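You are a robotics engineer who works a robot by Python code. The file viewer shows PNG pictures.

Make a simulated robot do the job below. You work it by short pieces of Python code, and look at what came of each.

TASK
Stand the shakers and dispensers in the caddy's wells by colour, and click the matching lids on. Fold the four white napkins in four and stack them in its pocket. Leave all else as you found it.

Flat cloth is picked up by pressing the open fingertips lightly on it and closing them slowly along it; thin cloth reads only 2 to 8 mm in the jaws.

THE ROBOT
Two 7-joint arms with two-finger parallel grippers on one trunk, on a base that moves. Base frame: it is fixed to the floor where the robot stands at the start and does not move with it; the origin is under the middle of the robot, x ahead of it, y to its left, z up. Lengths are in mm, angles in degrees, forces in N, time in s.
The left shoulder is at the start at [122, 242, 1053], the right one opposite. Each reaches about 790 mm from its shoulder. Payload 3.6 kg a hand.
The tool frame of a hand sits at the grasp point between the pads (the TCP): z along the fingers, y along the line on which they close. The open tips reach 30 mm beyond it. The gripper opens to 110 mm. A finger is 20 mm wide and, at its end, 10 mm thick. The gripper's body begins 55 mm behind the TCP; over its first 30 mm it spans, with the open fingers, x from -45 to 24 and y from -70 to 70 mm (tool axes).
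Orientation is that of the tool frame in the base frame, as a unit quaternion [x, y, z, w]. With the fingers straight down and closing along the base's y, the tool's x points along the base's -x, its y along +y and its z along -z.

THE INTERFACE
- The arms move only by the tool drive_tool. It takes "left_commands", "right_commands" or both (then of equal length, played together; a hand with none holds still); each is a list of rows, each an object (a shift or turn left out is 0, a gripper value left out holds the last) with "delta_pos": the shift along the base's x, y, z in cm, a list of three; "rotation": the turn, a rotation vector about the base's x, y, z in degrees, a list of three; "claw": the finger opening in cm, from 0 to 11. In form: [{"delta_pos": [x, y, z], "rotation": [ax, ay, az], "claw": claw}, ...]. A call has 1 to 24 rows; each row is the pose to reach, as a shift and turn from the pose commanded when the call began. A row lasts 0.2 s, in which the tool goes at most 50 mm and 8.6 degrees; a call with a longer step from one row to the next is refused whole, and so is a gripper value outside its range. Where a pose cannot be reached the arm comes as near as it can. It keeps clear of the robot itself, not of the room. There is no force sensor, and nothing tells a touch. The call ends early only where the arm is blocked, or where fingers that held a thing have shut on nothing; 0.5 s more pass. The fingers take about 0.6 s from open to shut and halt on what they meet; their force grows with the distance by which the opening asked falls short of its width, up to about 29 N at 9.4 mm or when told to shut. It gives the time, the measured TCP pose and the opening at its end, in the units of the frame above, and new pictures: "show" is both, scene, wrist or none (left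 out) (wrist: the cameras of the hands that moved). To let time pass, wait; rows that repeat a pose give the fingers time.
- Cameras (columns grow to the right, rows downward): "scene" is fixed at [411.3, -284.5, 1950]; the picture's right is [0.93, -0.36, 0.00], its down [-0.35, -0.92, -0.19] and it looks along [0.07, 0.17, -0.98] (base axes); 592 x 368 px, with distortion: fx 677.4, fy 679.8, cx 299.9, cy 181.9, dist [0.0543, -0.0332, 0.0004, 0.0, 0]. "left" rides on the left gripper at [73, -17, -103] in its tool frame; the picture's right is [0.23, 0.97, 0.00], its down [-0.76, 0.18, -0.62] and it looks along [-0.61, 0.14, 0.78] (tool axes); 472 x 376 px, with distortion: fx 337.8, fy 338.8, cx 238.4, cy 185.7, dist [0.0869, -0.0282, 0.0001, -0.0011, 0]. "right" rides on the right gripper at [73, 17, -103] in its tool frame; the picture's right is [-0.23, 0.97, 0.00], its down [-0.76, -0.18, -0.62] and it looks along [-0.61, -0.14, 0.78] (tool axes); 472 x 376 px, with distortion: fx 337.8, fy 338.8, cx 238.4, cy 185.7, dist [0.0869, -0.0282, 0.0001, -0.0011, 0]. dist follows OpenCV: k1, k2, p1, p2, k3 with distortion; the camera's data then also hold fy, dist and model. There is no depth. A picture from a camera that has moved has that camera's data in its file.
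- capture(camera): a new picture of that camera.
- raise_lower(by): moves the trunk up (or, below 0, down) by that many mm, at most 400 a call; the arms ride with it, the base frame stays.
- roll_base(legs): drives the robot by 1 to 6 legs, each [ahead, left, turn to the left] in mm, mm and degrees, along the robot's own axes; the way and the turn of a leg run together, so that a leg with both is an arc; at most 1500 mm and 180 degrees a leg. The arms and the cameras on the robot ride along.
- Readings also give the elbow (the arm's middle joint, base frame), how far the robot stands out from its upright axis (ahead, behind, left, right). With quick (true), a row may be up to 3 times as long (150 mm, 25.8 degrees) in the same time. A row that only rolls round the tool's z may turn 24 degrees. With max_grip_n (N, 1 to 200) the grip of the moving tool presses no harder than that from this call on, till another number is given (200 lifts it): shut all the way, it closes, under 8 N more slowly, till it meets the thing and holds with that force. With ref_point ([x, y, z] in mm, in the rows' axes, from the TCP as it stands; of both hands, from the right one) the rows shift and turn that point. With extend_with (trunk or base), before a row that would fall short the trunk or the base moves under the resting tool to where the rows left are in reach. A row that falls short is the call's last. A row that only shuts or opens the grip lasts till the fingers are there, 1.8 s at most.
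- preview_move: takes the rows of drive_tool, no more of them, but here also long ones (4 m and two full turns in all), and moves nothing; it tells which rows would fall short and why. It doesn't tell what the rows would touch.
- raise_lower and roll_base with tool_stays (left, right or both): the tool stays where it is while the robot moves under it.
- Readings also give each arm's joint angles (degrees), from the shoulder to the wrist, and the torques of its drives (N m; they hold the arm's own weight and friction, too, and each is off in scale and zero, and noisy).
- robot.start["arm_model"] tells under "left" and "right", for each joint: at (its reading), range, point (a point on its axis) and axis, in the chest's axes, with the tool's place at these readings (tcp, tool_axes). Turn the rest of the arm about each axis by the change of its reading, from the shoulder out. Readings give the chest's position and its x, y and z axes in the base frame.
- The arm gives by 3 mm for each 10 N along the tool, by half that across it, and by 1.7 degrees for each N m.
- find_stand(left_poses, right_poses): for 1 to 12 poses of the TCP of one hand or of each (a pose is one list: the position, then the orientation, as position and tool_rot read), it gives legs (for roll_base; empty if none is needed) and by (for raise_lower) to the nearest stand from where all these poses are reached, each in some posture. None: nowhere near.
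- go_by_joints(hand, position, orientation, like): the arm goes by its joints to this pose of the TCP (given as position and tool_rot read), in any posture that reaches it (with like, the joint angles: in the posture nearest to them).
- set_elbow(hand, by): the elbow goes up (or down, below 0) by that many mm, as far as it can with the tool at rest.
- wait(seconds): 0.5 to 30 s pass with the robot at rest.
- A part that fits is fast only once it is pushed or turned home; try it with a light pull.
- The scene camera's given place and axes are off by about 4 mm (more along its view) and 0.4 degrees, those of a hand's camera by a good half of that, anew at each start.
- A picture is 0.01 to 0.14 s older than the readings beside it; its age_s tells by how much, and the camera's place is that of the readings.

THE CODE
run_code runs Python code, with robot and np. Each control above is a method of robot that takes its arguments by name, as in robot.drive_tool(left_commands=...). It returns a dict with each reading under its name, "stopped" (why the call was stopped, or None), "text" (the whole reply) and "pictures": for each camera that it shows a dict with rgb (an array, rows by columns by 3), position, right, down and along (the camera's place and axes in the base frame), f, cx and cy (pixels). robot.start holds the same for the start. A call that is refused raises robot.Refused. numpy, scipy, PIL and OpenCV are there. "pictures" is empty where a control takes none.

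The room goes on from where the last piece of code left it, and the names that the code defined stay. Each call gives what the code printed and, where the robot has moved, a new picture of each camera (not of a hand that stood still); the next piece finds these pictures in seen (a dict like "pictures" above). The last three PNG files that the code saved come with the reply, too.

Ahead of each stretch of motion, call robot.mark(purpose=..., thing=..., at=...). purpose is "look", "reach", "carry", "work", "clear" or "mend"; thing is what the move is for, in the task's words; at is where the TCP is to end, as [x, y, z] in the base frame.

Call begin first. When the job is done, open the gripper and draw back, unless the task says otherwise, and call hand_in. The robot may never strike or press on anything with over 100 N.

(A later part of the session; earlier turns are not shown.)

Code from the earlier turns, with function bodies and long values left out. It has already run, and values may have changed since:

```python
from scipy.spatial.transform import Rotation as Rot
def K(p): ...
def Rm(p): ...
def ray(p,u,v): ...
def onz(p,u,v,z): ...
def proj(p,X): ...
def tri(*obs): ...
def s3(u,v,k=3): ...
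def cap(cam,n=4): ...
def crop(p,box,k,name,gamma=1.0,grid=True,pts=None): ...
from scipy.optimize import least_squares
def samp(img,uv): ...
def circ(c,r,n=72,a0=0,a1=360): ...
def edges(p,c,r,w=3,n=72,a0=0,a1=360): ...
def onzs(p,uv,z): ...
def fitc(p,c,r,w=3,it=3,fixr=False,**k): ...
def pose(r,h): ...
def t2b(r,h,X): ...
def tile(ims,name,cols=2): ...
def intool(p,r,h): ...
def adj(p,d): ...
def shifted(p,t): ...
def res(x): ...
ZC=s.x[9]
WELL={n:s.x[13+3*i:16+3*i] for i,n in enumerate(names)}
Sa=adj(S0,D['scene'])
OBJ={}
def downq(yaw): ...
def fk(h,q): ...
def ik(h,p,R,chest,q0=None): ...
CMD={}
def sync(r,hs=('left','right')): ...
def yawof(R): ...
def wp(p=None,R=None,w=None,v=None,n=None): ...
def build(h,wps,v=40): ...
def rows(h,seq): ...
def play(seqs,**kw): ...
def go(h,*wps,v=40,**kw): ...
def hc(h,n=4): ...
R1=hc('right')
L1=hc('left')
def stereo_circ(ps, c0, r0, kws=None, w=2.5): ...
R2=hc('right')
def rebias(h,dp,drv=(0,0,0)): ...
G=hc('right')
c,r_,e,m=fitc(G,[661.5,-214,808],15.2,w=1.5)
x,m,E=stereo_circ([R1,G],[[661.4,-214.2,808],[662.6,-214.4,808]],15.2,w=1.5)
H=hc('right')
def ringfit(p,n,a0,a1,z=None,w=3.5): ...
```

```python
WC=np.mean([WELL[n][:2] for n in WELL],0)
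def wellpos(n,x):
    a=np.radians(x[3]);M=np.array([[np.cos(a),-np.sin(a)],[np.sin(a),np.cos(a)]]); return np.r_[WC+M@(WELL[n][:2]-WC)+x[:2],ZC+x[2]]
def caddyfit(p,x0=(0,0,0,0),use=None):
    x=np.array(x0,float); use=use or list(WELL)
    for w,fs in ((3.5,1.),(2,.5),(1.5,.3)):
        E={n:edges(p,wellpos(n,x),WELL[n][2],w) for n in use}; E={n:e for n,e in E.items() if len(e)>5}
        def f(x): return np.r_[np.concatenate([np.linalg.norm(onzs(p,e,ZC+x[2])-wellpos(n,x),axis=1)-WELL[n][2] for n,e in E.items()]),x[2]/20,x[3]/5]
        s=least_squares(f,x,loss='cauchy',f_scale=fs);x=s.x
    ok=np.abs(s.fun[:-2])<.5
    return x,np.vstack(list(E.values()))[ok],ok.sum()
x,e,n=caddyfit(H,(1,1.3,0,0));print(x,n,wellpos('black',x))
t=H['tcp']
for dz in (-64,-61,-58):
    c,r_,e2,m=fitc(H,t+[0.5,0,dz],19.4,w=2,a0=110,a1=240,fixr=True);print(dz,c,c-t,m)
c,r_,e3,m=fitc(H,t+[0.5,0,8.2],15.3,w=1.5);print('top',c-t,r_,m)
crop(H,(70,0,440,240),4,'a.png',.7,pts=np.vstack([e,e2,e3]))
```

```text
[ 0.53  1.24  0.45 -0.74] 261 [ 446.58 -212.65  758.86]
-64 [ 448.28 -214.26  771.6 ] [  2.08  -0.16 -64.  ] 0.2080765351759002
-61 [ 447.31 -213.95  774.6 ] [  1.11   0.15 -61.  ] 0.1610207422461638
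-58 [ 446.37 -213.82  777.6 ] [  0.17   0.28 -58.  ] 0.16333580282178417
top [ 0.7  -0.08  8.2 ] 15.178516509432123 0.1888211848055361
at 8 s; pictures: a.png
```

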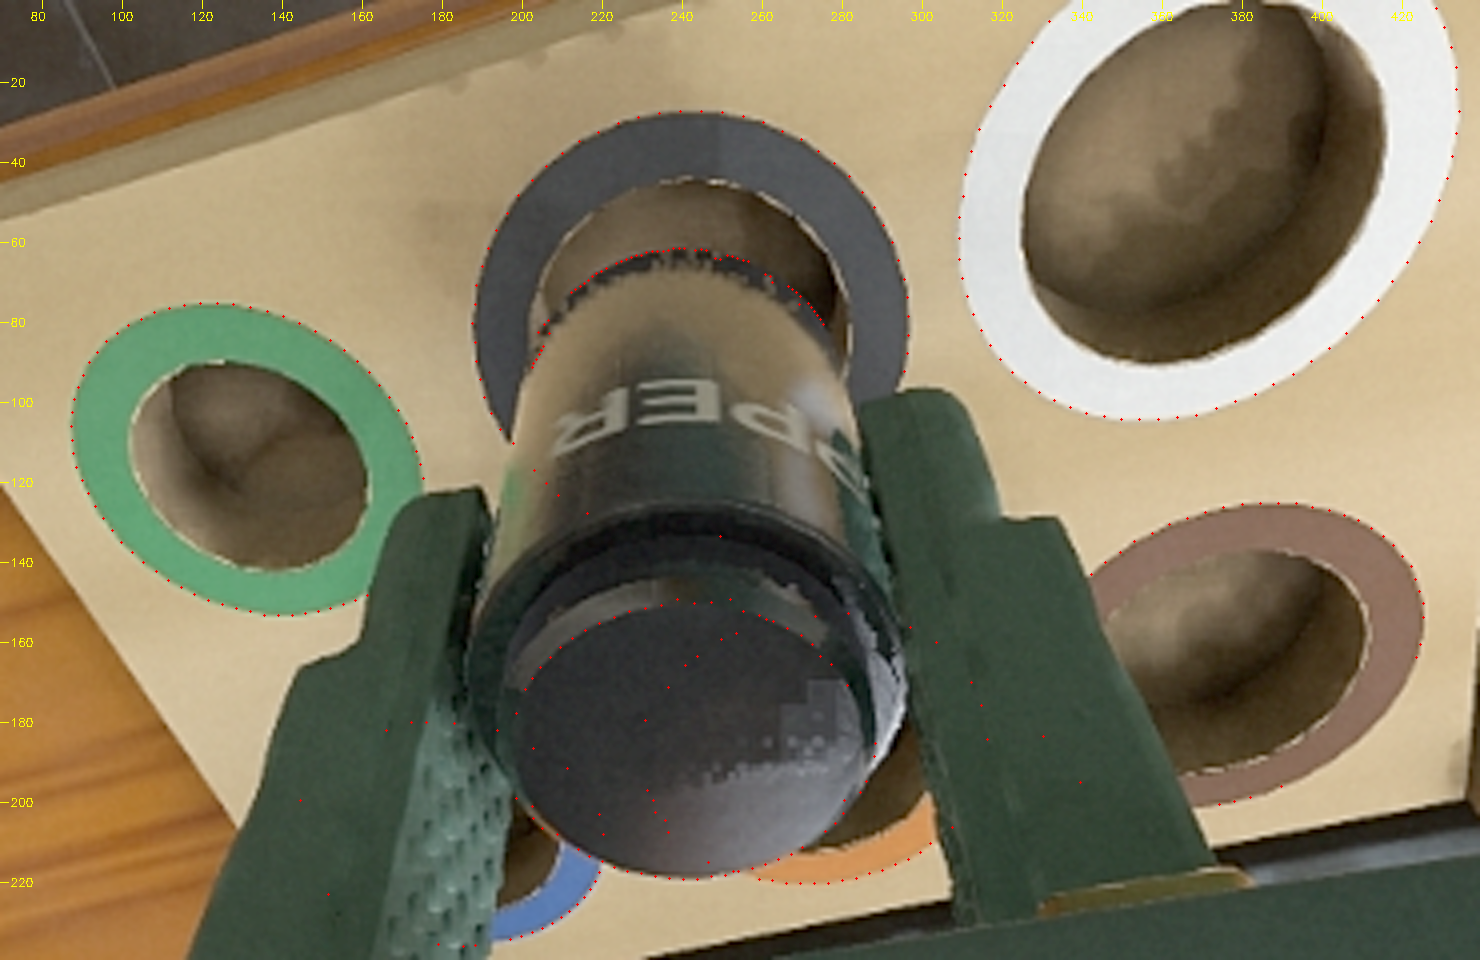

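```python
wc=wellpos('white',x)
print('inner',fitc(H,wc,20.6,w=1.5)[:2])
for z in (732,735,738,741,744): 
    c,r_,e,m=fitc(H,[wc[0],wc[1],z],20.6,w=3,fixr=True,a0=-40,a1=70);print(z,c-wc,m)
crop(H,(300,0,440,110),8,'a.png',.6,pts=proj(H,circ([wc[0],wc[1],738],20.6)))
```

```text
inner (array([ 443.05, -147.65,  758.86]), np.float64(21.358482138479367))
732 [  2.87  -0.16 -26.86] 0.8074862458958592
735 [  2.36  -0.4  -23.86] 0.4798515790551683
738 [  0.99  -1.15 -20.86] 0.5326504856118905
741 [  0.69   0.15 -17.86] 0.29891281055218144
744 [ -0.77  -0.69 -14.86] 0.28681171349711576
at 8 s; pictures: a.png
```

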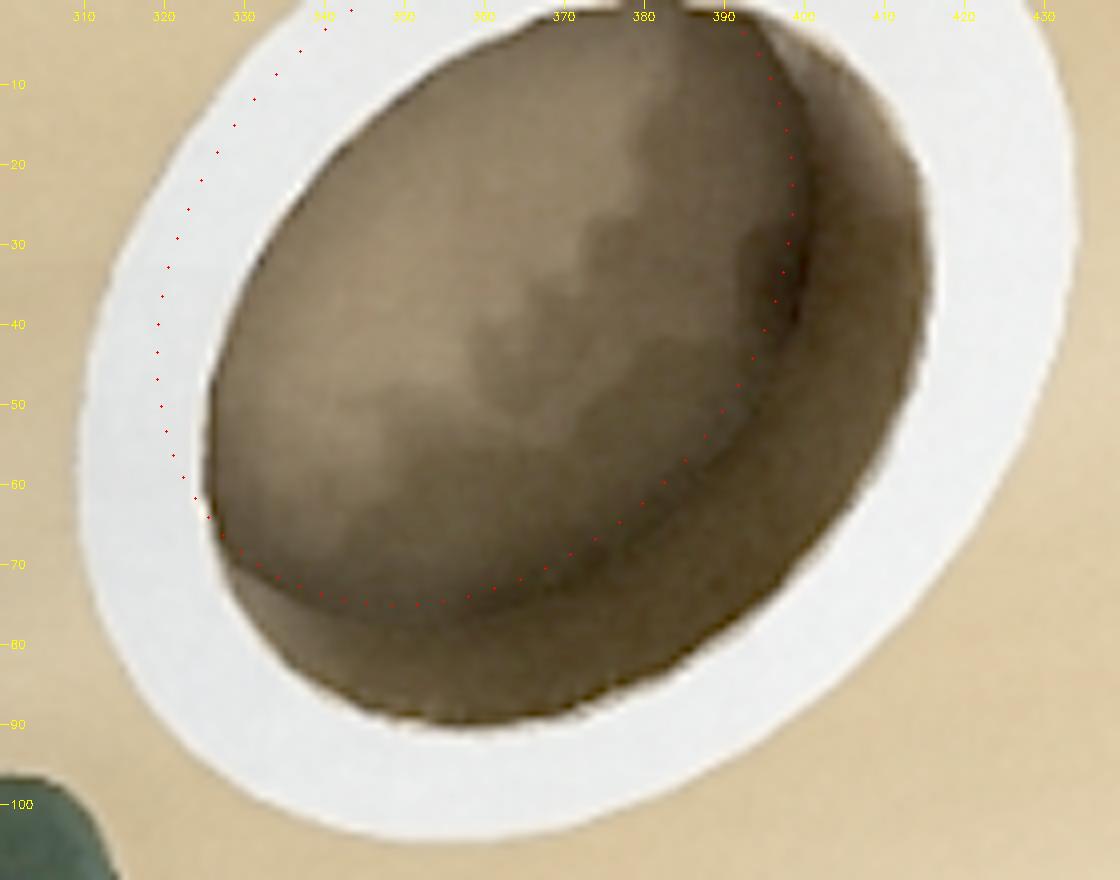

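```python
r=go('right',wp([445.8,-213.05,824],v=12),wp([445.8,-213.05,799.5],v=9))
H2=hc('right');t=H2['tcp']
c,r_,e3,m=fitc(H2,t+[0.5,0,8.2],15.3,w=1.5);print('top',c-t,r_,m,r['right_joint torques'])
crop(H2,(70,0,440,240),4,'a.png',.7,pts=e3)
```

```text
right t 9.3 at [ 446.2 -212.9  800.5] err [0.4  0.15 1.  ] rot err [ 0.23 -0.11 -0.23] w 38.9 q [  96.   66.  -93.  137.  110. -102.  103.]
top [ 0.82 -0.32  8.2 ] 15.310224625657213 0.236297654266167 [8.38, 1.12, 5.89, 1.67, -0.04, -0.13, 0.02]
at 9 s; pictures: scene, right, a.png
```

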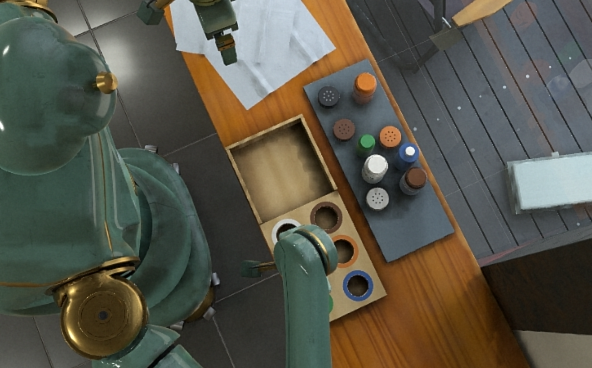

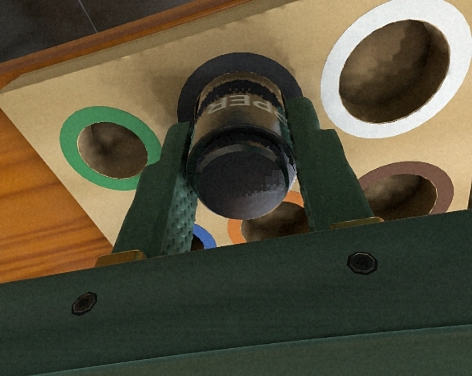

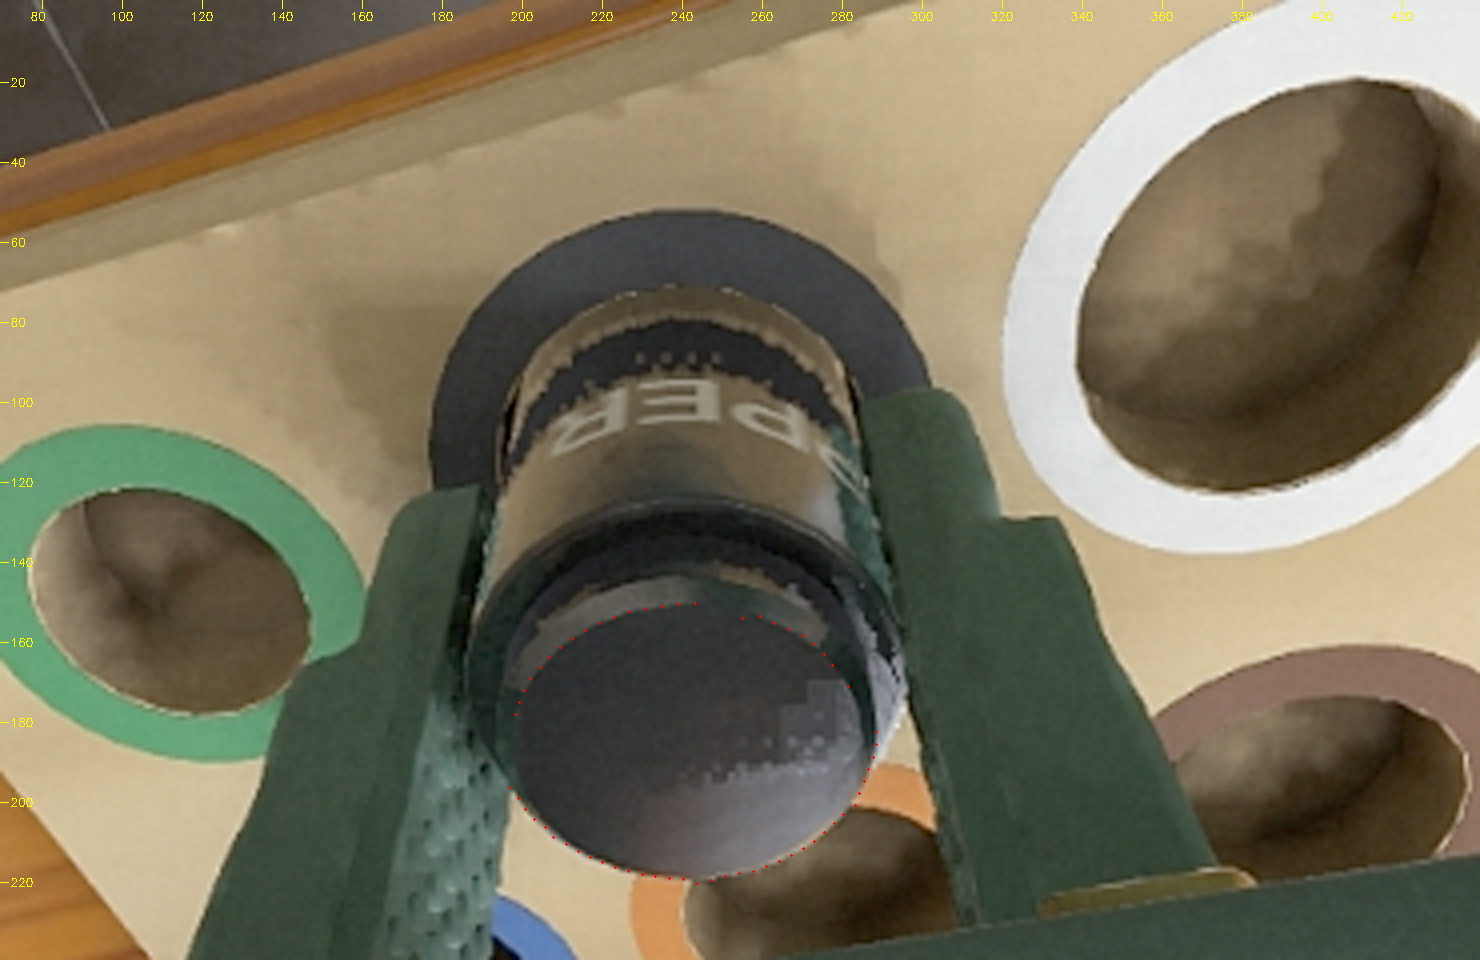

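```python
def ontool(p,u,v,ax,val):
    o,d=ray(p,u,v);o=p['R'].inv().apply(o-p['tcp']);d=p['R'].inv().apply(d);return o+d*(val-o[ax])/d[ax]
for uv in [(285,99.5),(304,97),(311,101),(319,129),(334,129),(347,166),(373,216),(382,220)]: print(uv,ontool(H2,*uv,0,10))
x2,e,n=caddyfit(H2,x);print(x2,n)
for n_,uv in (('blue',(408.5,152.5)),('green',(367,140.5))):
    pass
print('blue top',tri((R1,*(419.5,193)),(Sa,408.5,152.5)))
for z in (800,805,810,815,820): print(z,fitc(R1,onz(Sa,408.5,152.5,z),17,w=4,a0=100,a1=215)[:2],fitc(Sa,onz(Sa,408.5,152.5,z),17,w=2)[:2])
print('orange',tri((L1,99,199.5),(Sa,365.8,81)))
```

```text
(285, 99.5) [10.   20.33 29.43]
(304, 97) [10.   27.69 27.9 ]
(311, 101) [10.   29.66 23.24]
(319, 129) [10.   28.83  1.95]
(334, 129) [10.   33.33  0.04]
(347, 166) [ 10.    32.45 -20.65]
(373, 216) [ 10.    33.28 -41.07]
(382, 220) [ 10.    34.74 -42.72]
[ 0.18  1.44  0.79 -0.78] 267
blue top (array([683.9, -95.2, 813.6]), [1.9, 1.9])
800 (array([675.18, -92.89, 800.  ]), np.float64(8.256578105645135)) (array([688.79, -93.78, 800.  ]), np.float64(17.358067670334073))
805 (array([674.39, -94.47, 805.  ]), np.float64(9.409498992525364)) (array([687.58, -94.6 , 805.  ]), np.float64(17.282747407074332))
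810 (array([689.68, -96.81, 810.  ]), np.float64(17.991085865227436)) (array([686.37, -95.42, 810.  ]), np.float64(17.207426779893954))
815 (array([684.54, -98.84, 815.  ]), np.float64(17.201590389685094)) (array([685.16, -96.24, 815.  ]), np.float64(17.132105583125718))
820 (array([ 679.68, -101.14,  820.  ]), np.float64(16.778281322189965)) (array([683.96, -97.06, 820.  ]), np.float64(17.056784269296127))
orange (array([664.8,  49.5, 815.1]), [1.8, 1.8])
at 9 s; pictures: none, as the robot has not moved
```

```python
CAD=(x+x2)/2
robot.mark(purpose='clear',thing='black shaker',at=[446,-213,852])
r=go('right',wp(w=54),wp([445.8,-213.05,852],v=30))
robot.mark(purpose='reach',thing='brown shaker',at=[686,-139.5,800])
r=go('right',wp([480,-203,865],-8),wp([660,-148,865],-52,v=45),wp([686,-139.5,850],-60))
A=hc('right')
c,r_,e,m=fitc(A,[686,-139.5,808.4],15.3,w=2.5);print(c,r_,m)
crop(A,(0,0,472,300),3,'a.png',.7,pts=e)
```

```text
right t 10.7 at [ 445.9 -212.8  852.5] err [0.1  0.25 0.5 ] rot err [ 0.11  0.   -0.34] w 53.9 q [ 105.   67.  -90.  138.  123. -108.  107.]
right t 12.8 at [ 685.8 -139.3  850. ] err [-0.2  0.2  0. ] rot err [-0.26  0.02 -0.26] w 53.9 q [ 108.   29.  -94.   75.  125. -105.  140.]
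[ 683.5 -140.5  808.4] 16.34108459292005 0.0872481543113448
at 13 s; pictures: scene, right, a.png
```

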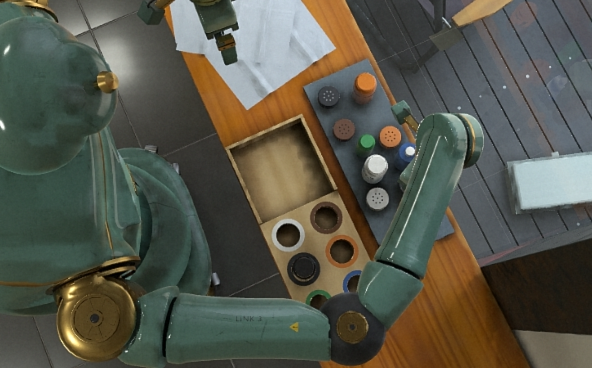

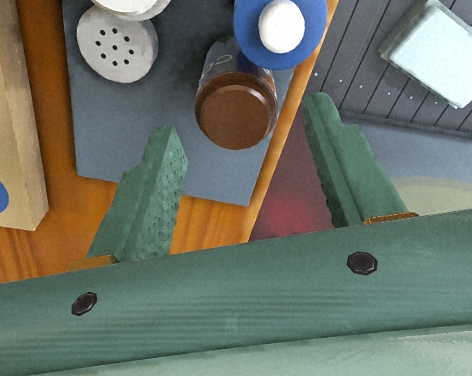

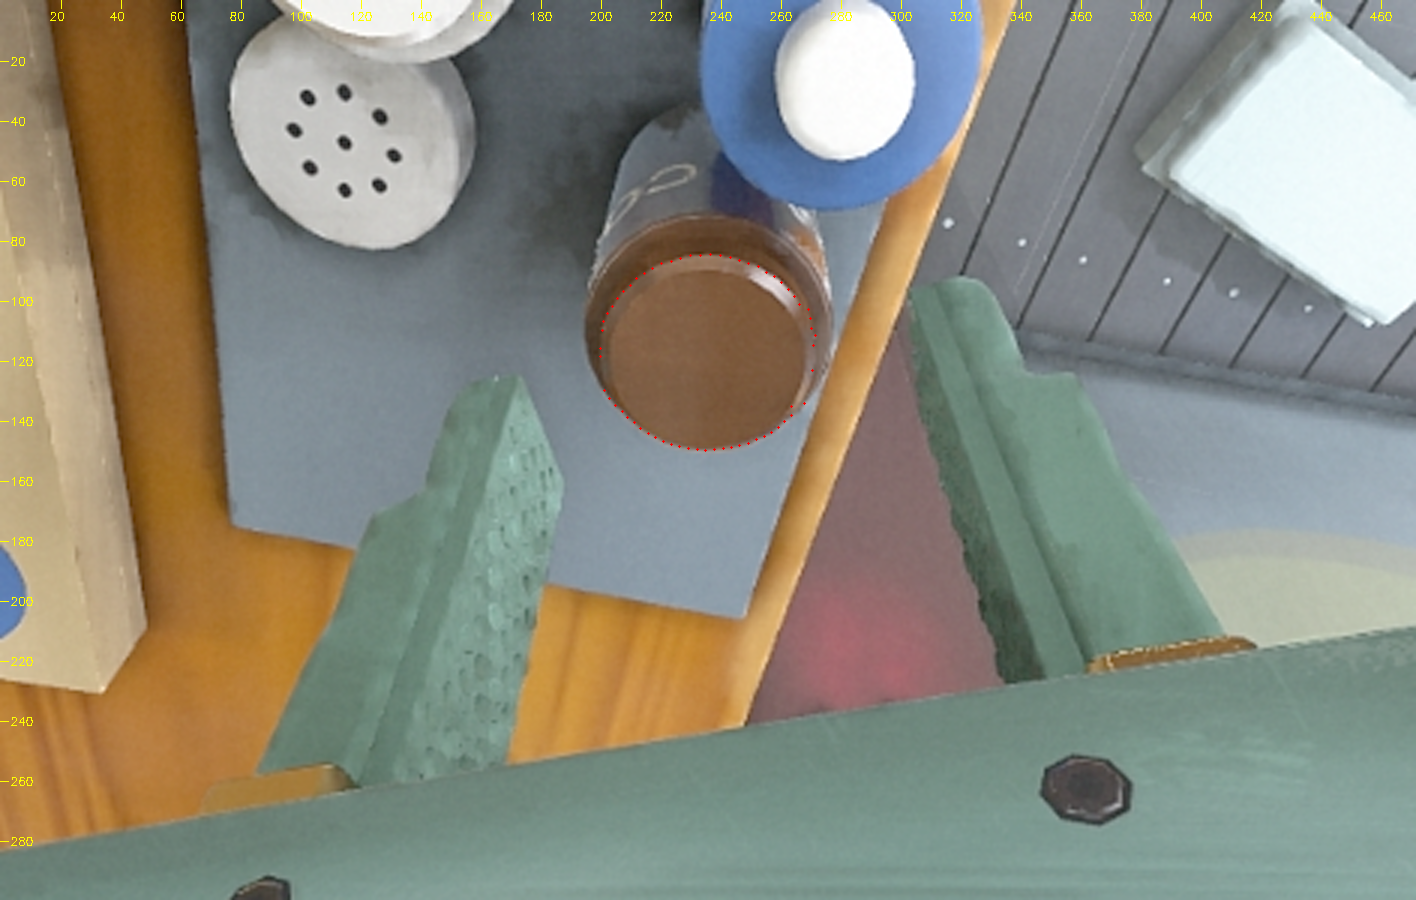

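```python
print('nozzle',tri((A,281.5,26),(Sa,409.6,150.6)),'blue',tri((A,280.5,16),(Sa,408.5,152.5)),'white lid',tri((A,114.5,47),(Sa,377,197.7)),tri((A,114.5,47),(R1,314.8,78.6)))
c1,r_,e,m=fitc(A,[684,-141.3,806.5],16.4,w=1);print(c1,r_,m)
c2,r_,e,m=fitc(A,[684,-141.3,808.4],15.1,w=.8,it=1);print(c2,r_,m)
c=(c1+c2)/2
r=go('right',wp([c[0],c[1],800],v=25),wp(w=0))
def held(p,dz=8.2,r0=15.3,w=1.5):
    t=p['tcp'];c,r_,e,m=fitc(p,t+[0,0,dz],r0,w=w);print('held',c-t,round(r_,2),round(m,2));return (c-t)[:2],e
G=hc('right');o,e=held(G)
if 36<r['right_width']<42:
    robot.mark(purpose='carry',thing='brown shaker',at=[516,-143,800])
    w=wellpos('brown',CAD)
    # pass to the right of the white shaker
    r=go('right',wp([c[0],c[1],830],v=30),wp([c[0]-10,c[1]-12,855],-55),wp([620,-168,858],-35),wp([545,-150,850],-10),wp([w[0],w[1],836],0))
    H=hc('right');o,e2=held(H);x,e,n=caddyfit(H,CAD);print(x,n,wellpos('brown',x))
    crop(H,(0,0,472,260),3,'a.png',.7,pts=np.vstack([e,e2]))
```

```text
nozzle (array([686.9, -95.7, 819.6]), [0.6, 0.6]) blue (array([687.9, -95.6, 804. ]), [0.9, 0.9]) white lid (array([ 615.3, -144.5,  754.9]), [1.1, 1.1]) (array([ 616.5, -144.5,  756.5]), [0.1, 0.1])
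[ 683.77 -141.46  806.5 ] 16.56225090544616 0.08914669472069825
[ 683.88 -141.6   808.4 ] 15.177849734532526 0.1291943548800667
right t 14.6 at [ 684.  -141.   800.7] err [0.18 0.53 0.7 ] rot err [ 0.1  -0.06 -0.  ] w 39.1 q [102.  29. -94.  74. 118. -99. 136.]
held [-0.01 -0.12  8.2 ] 15.04 0.12
right t 17.2 at [ 516.5 -143.6  836.2] err [-0.44 -0.03  0.2 ] rot err [ 0.11 -0.23 -0.11] w 39.1 q [ 102.   48.  -90.  122.  120. -107.  108.]
held [ 0.25 -0.44  8.2 ] 15.1 0.14
[-0.1   0.93 -0.63 -0.6 ] 184 [ 516.31 -143.9   757.78]
at 17 s; pictures: scene, right, a.png
```

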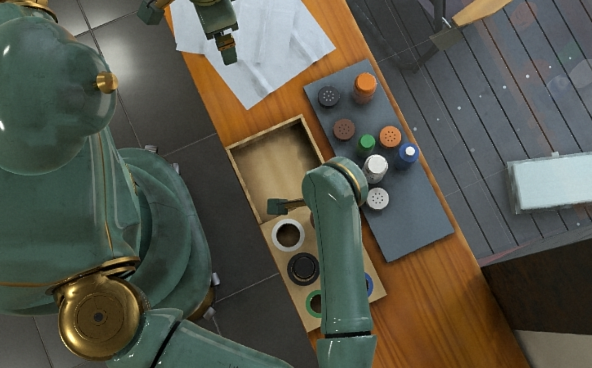

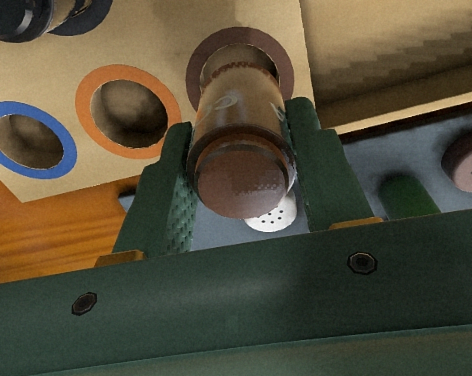

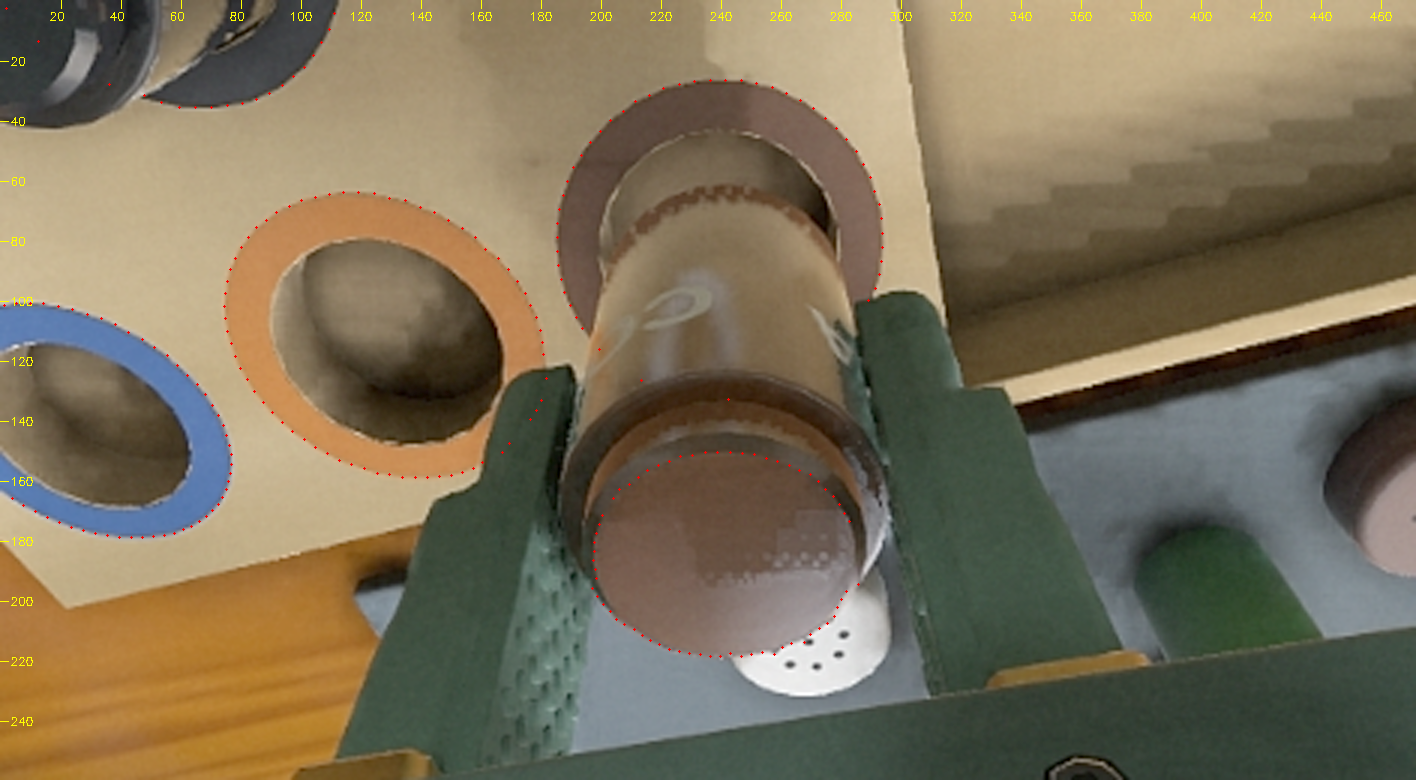

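```python
def lower(n,H,x,o,z=799.3):
    d=wellpos(n,x)[:2]-(H['tcp'][:2]+o); p=CMD['right'][0][:2]+d; print('shift',d)
    return go('right',wp([*p,z+24],v=14),wp([*p,z],v=9)),p
r,p=lower('brown',H,x,np.array([.25,-.25]),799)
H2=hc('right');o2,e=held(H2)
if abs(o2[0]-o[0])<1 and r['right_position'][2]<801.5:
    robot.mark(purpose='clear',thing='brown shaker',at=[*p,852])
    r=go('right',wp(w=54),wp([*p,852],v=30))
    robot.mark(purpose='reach',thing='blue dispenser',at=[688,-95.6,798])
    r=go('right',wp([545,-135,865]),wp([660,-103,865],v=45),wp([688,-95.6,858],w=50))
    A=hc('right')
    c,r_,e,m=fitc(A,[688,-95.6,804],17.3,w=3);print(c,r_,m)
    crop(A,(0,0,472,300),3,'a.png',.7,pts=e)
```

```text
shift [-0.44 -0.05]
right t 18.3 at [ 516.5 -143.   800.5] err [0.01 0.62 1.5 ] rot err [ 0.23 -0.23 -0.11] w 39.1 q [  97.   47.  -91.  121.  113. -104.  106.]
held [0.28 0.05 8.2 ] 15.24 0.21
right t 19.6 at [ 516.7 -142.9  852.1] err [0.21 0.72 0.1 ] rot err [ 0.11 -0.23 -0.23] w 54.0 q [ 105.   48.  -90.  122.  123. -108.  109.]
right t 21.2 at [687.9 -95.3 857.9] err [-0.1  0.3 -0.1] rot err [-0.11  0.   -0.23] w 50.0 q [ 104.   22.  -85.   72.  123. -113.   86.]
[688.07 -95.81 804.  ] 17.432456247698777 0.6502670674030231
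at 21 s; pictures: scene, right, a.png
```

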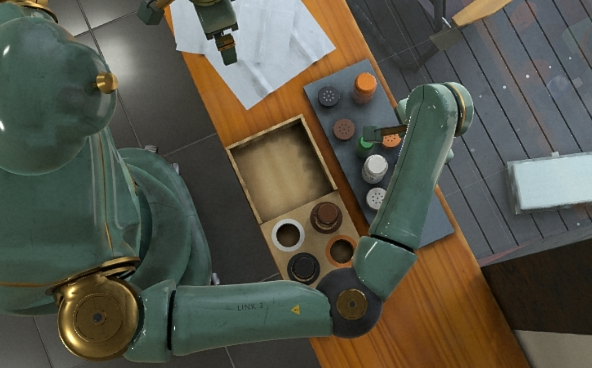

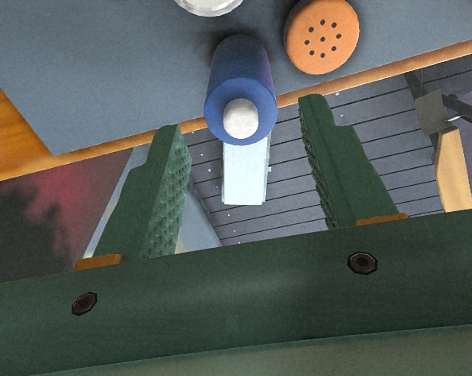

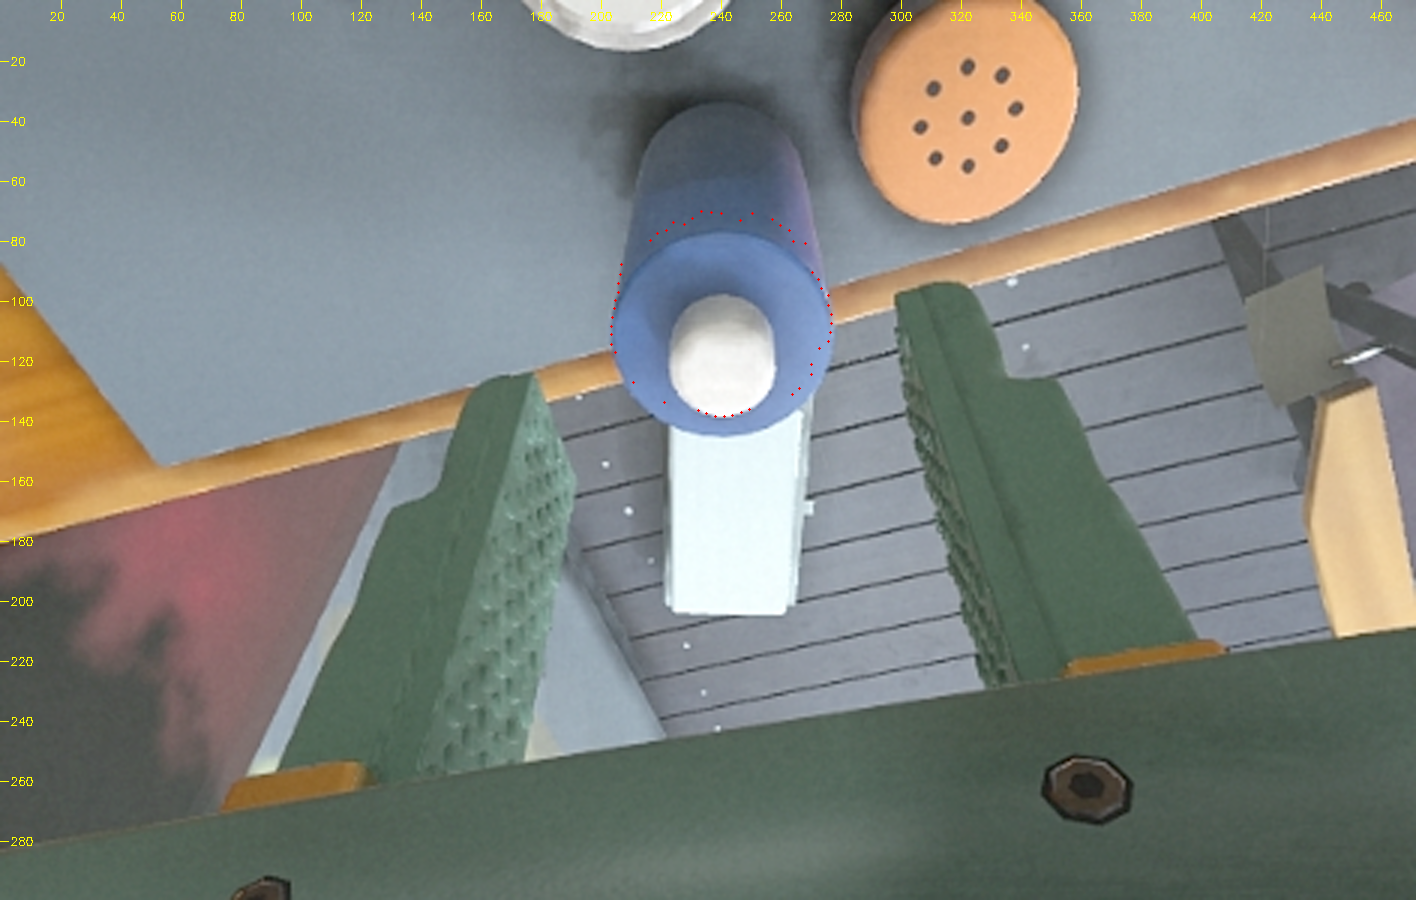

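```python
for z in (804,808,812):
    c,r_,e,m=fitc(A,onz(A,240.5,110.5,z),17,w=2);print(c,r_,m)
c,r_,e2,m=fitc(A,[688,-95.6,741],17,w=3,a0=110,a1=240,fixr=True);print('foot',c,r_,m)
print('or lid',onz(A,322,38.7,756),tri((A,322,38.7),(R1,454.3,131.8)))
crop(A,(180,20,300,160),7,'a.png',.8,pts=np.vstack([e,e2]))
```

```text
[691.72 -96.24 804.  ] 18.11292747552613 0.10610266838529192
[689.76 -95.8  808.  ] 17.63865186261525 0.10332735673147297
[687.8  -95.36 812.  ] 17.16465693696216 0.10076878206912987
foot [688.93 -95.77 741.  ] 17 0.08029402814299047
or lid [681.95 -47.02 756.  ] (array([682.2, -47.1, 755.7]), [0.2, 0.2])
at 21 s; pictures: a.png
```

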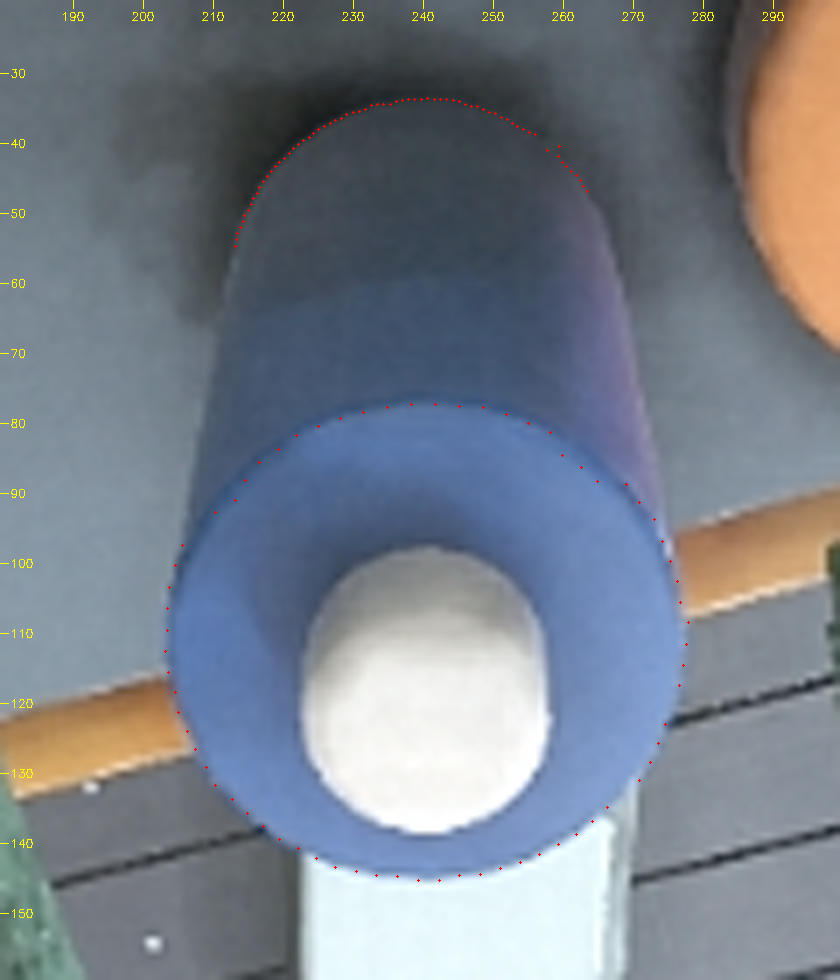

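```python
c=np.array([689,-95.8])
r=go('right',wp([*c,800],v=30),wp(w=0))
G=hc('right');o,e=held(G,10,17.2,2)
if 31<r['right_width']<38:
    robot.mark(purpose='carry',thing='blue dispenser',at=[524,-273.5,800])
    w=wellpos('blue',CAD)
    r=go('right',wp([*c,828],v=30),wp([680,-130,848]),wp([550,-255,848],v=45),wp([w[0],w[1],836],0))
    H=hc('right');o,e2=held(H,10,17.2,2);x,e,n=caddyfit(H,CAD);print(x,n,wellpos('blue',x))
    c,r_,e3,m=fitc(H,H['tcp']+[0,0,-59.5],17.1,w=2,a0=110,a1=240,fixr=True);print('foot',c-H['tcp'],m)
    crop(H,(0,0,472,260),3,'a.png',.7,pts=np.vstack([e,e2,e3]))
```

```text
right t 22.9 at [689.3 -95.2 799.8] err [ 0.3  0.6 -0.2] rot err [ 0.    0.11 -0.23] w 33.7 q [  97.   22.  -85.   70.  115. -107.   82.]
held [ 0.38 -0.53 10.  ] 17.36 0.28
right t 25.2 at [ 523.2 -273.1  836.1] err [-0.48  0.64  0.1 ] rot err [ 0.    0.   -0.23] w 33.7 q [  98.   68.  -85.  120.  120. -108.   86.]
held [ 0.2 -0.8 10. ] 17.53 0.29
[ 2.54  2.09  0.19 -0.64] 126 [ 526.   -272.91  758.6 ]
foot [  0.37  -0.36 -59.5 ] 0.1437997704852716
at 25 s; pictures: scene, right, a.png
```

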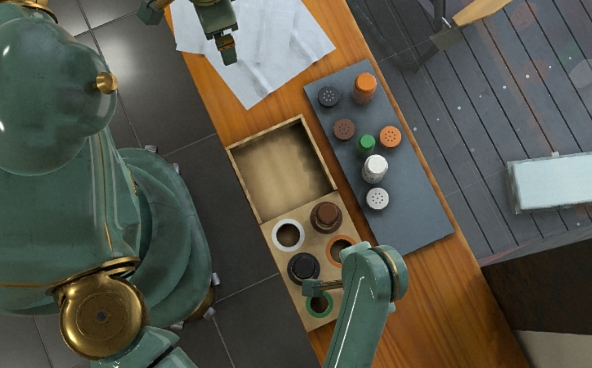

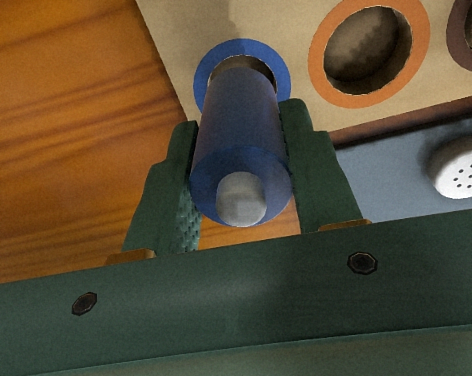

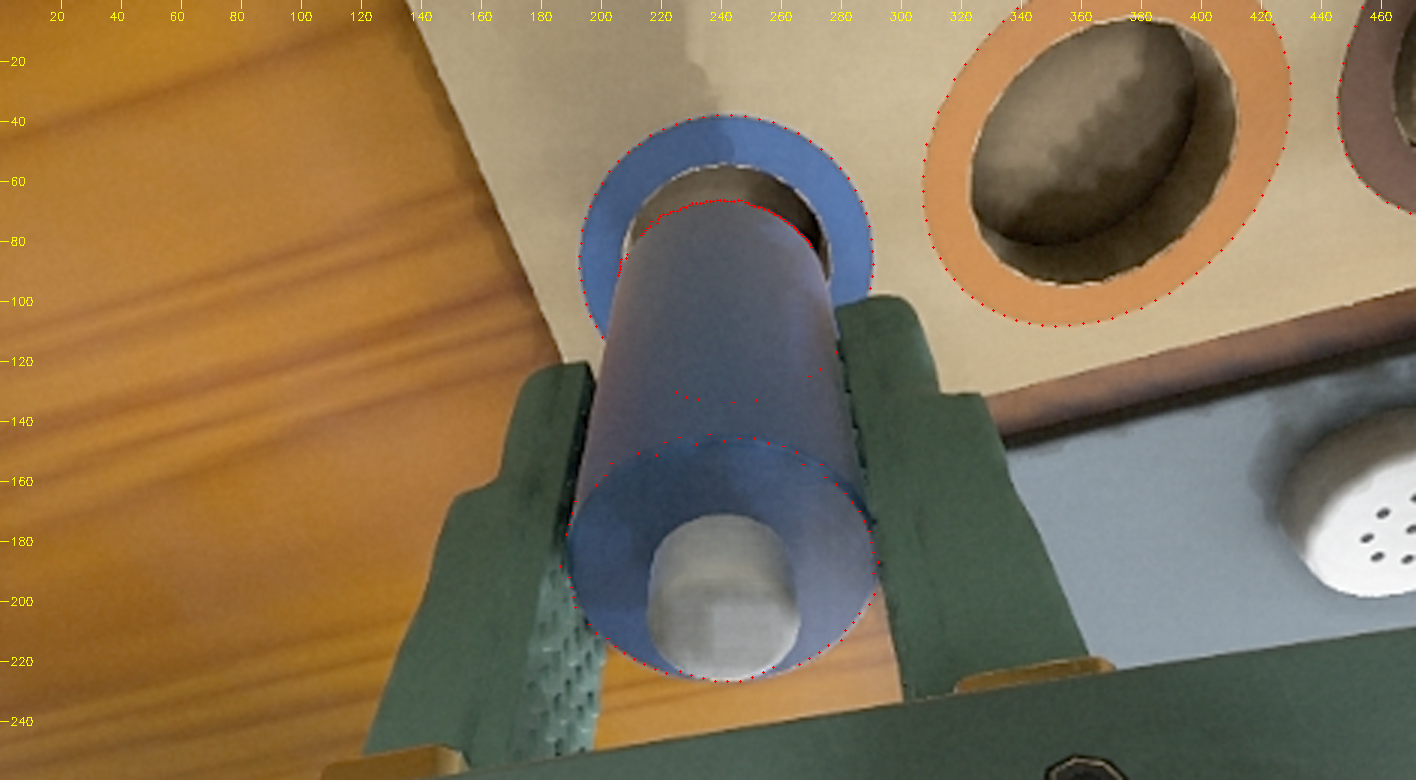

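```python
r,p=lower('blue',H,x,np.array([.35,-.4]),799)
H2=hc('right');o2,e=held(H2,10,17.2,2);crop(H2,(100,0,400,260),3,'b.png',.7,pts=e)
if abs(o2[0]-o[0])<1 and r['right_position'][2]<801.5:
    robot.mark(purpose='clear',thing='blue dispenser',at=[*p,862])
    r=go('right',wp(w=52),wp([*p,862],v=32))
    robot.mark(purpose='reach',thing='white shaker',at=[628,-96,800])
    r=go('right',wp([615,-118,862],-52,54,v=45),wp([628,-96.5,850],-60))
    A=hc('right')
    c,r_,e,m=fitc(A,[628,-96.5,808.4],15.2,w=3);print(c,r_,m)
    crop(A,(0,0,472,300),3,'a.png',.7,pts=e)
```

```text
shift [2.45 0.59]
right t 26.2 at [ 526.3 -272.5  799.2] err [0.16 0.65 0.2 ] rot err [ 0.11  0.   -0.11] w 33.7 q [  93.   67.  -86.  118.  113. -102.   83.]
held [-0.06 -0.7  10.  ] 17.48 0.28
right t 27.5 at [ 526.1 -272.7  862.7] err [-0.04  0.45  0.7 ] rot err [ 0.    0.   -0.23] w 51.8 q [ 102.   68.  -84.  119.  126. -112.   88.]
right t 29.7 at [628.  -96.6 850.2] err [ 0.  -0.1  0.2] rot err [-0.31 -0.08 -0.41] w 54.7 q [ 108.   30.  -95.   91.  124. -104.  154.]
[627.58 -95.37 808.4 ] 15.976931028183255 0.3164806939923519
at 30 s; pictures: scene, right, b.png, a.png
```

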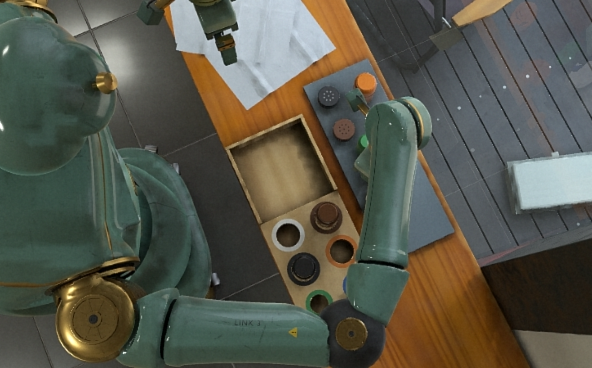

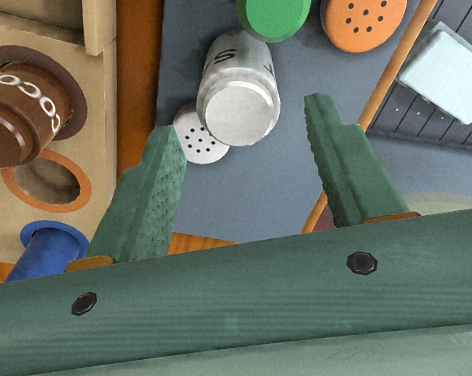

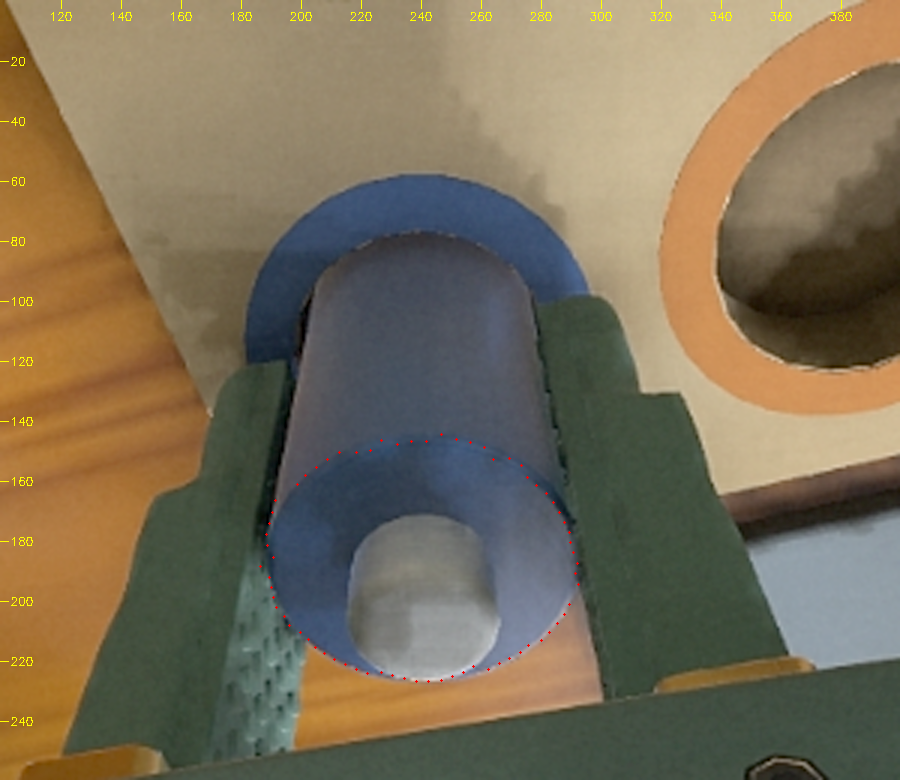

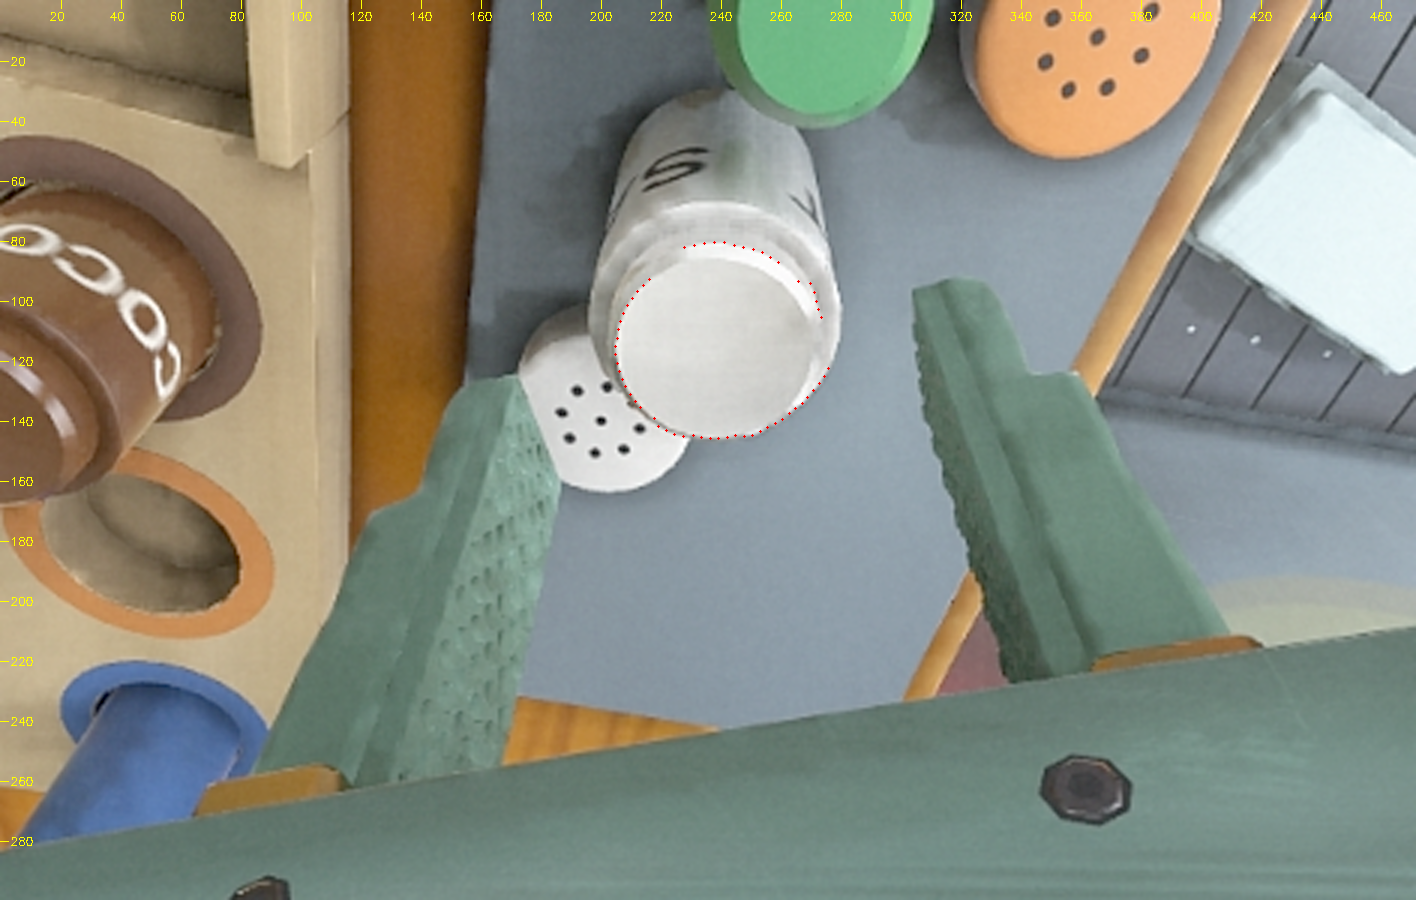

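```python
c1,r_,e,m=fitc(A,[627.8,-96,806.5],16.4,w=1);print(c1,r_,m)
c2,r_,e,m=fitc(A,[627.8,-96,808.4],15.1,w=.8,it=1);print(c2,r_,m)
print('green',fitc(A,onz(A,276,8,806),12,w=3,a0=-130,a1=10)[:2],fitc(A,onz(A,276,8,815),12,w=3,a0=-130,a1=10)[:2])
c=(c1+c2)[:2]/2
r=go('right',wp([*c,800],v=25),wp(w=0))
G=hc('right');o,e=held(G)
if 36<r['right_width']<42:
    robot.mark(purpose='carry',thing='white shaker',at=[442,-148,800])
    w=wellpos('white',CAD)
    r=go('right',wp([*c,835],v=35),wp([c[0]-12,c[1]-4,870],-54),wp([570,-108,885],-38),wp([470,-135,885],-8),wp([w[0]+3,w[1]+1,868],0),wp([w[0],w[1],836],0))
    H=hc('right');o,e2=held(H);x,e,n=caddyfit(H,CAD);print(x,n,wellpos('white',x))
    c,r_,e3,m=fitc(H,H['tcp']+[0,0,-59.5],19.4,w=2,a0=110,a1=240,fixr=True);print('foot',c-H['tcp'],m)
    crop(H,(0,0,472,260),3,'a.png',.7,pts=np.vstack([e,e2,e3]))
```

```text
[627.87 -96.3  806.5 ] 16.194401221599772 0.31094083007951134
[627.52 -96.1  808.4 ] 15.403047381386978 0.14473727788558044
green (array([626.61, -49.08, 806.  ]), np.float64(13.956966879477863)) (array([625.32, -47.66, 815.  ]), np.float64(13.075149911804553))
right t 31.8 at [628.  -95.8 800.6] err [0.3 0.4 0.6] rot err [-0.21 -0.14 -0.16] w 39.1 q [103.  30. -96.  90. 117. -99. 151.]
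held [-0.24  0.56  8.2 ] 14.97 0.1
right t 34.3 at [ 443.4 -147.5  836.6] err [ 0.26 -0.13  0.6 ] rot err [ 0.34  0.   -0.11] w 39.1 q [ 100.   53.  -89.  138.  119. -109.  120.]
held [-0.39  0.01  8.2 ] 15.07 0.2
[-1.01  0.15 -0.68 -0.58] 222 [ 441.58 -148.69  757.73]
foot [ -0.9    0.34 -59.5 ] 0.11309787918846403
at 34 s; pictures: scene, right, a.png
```

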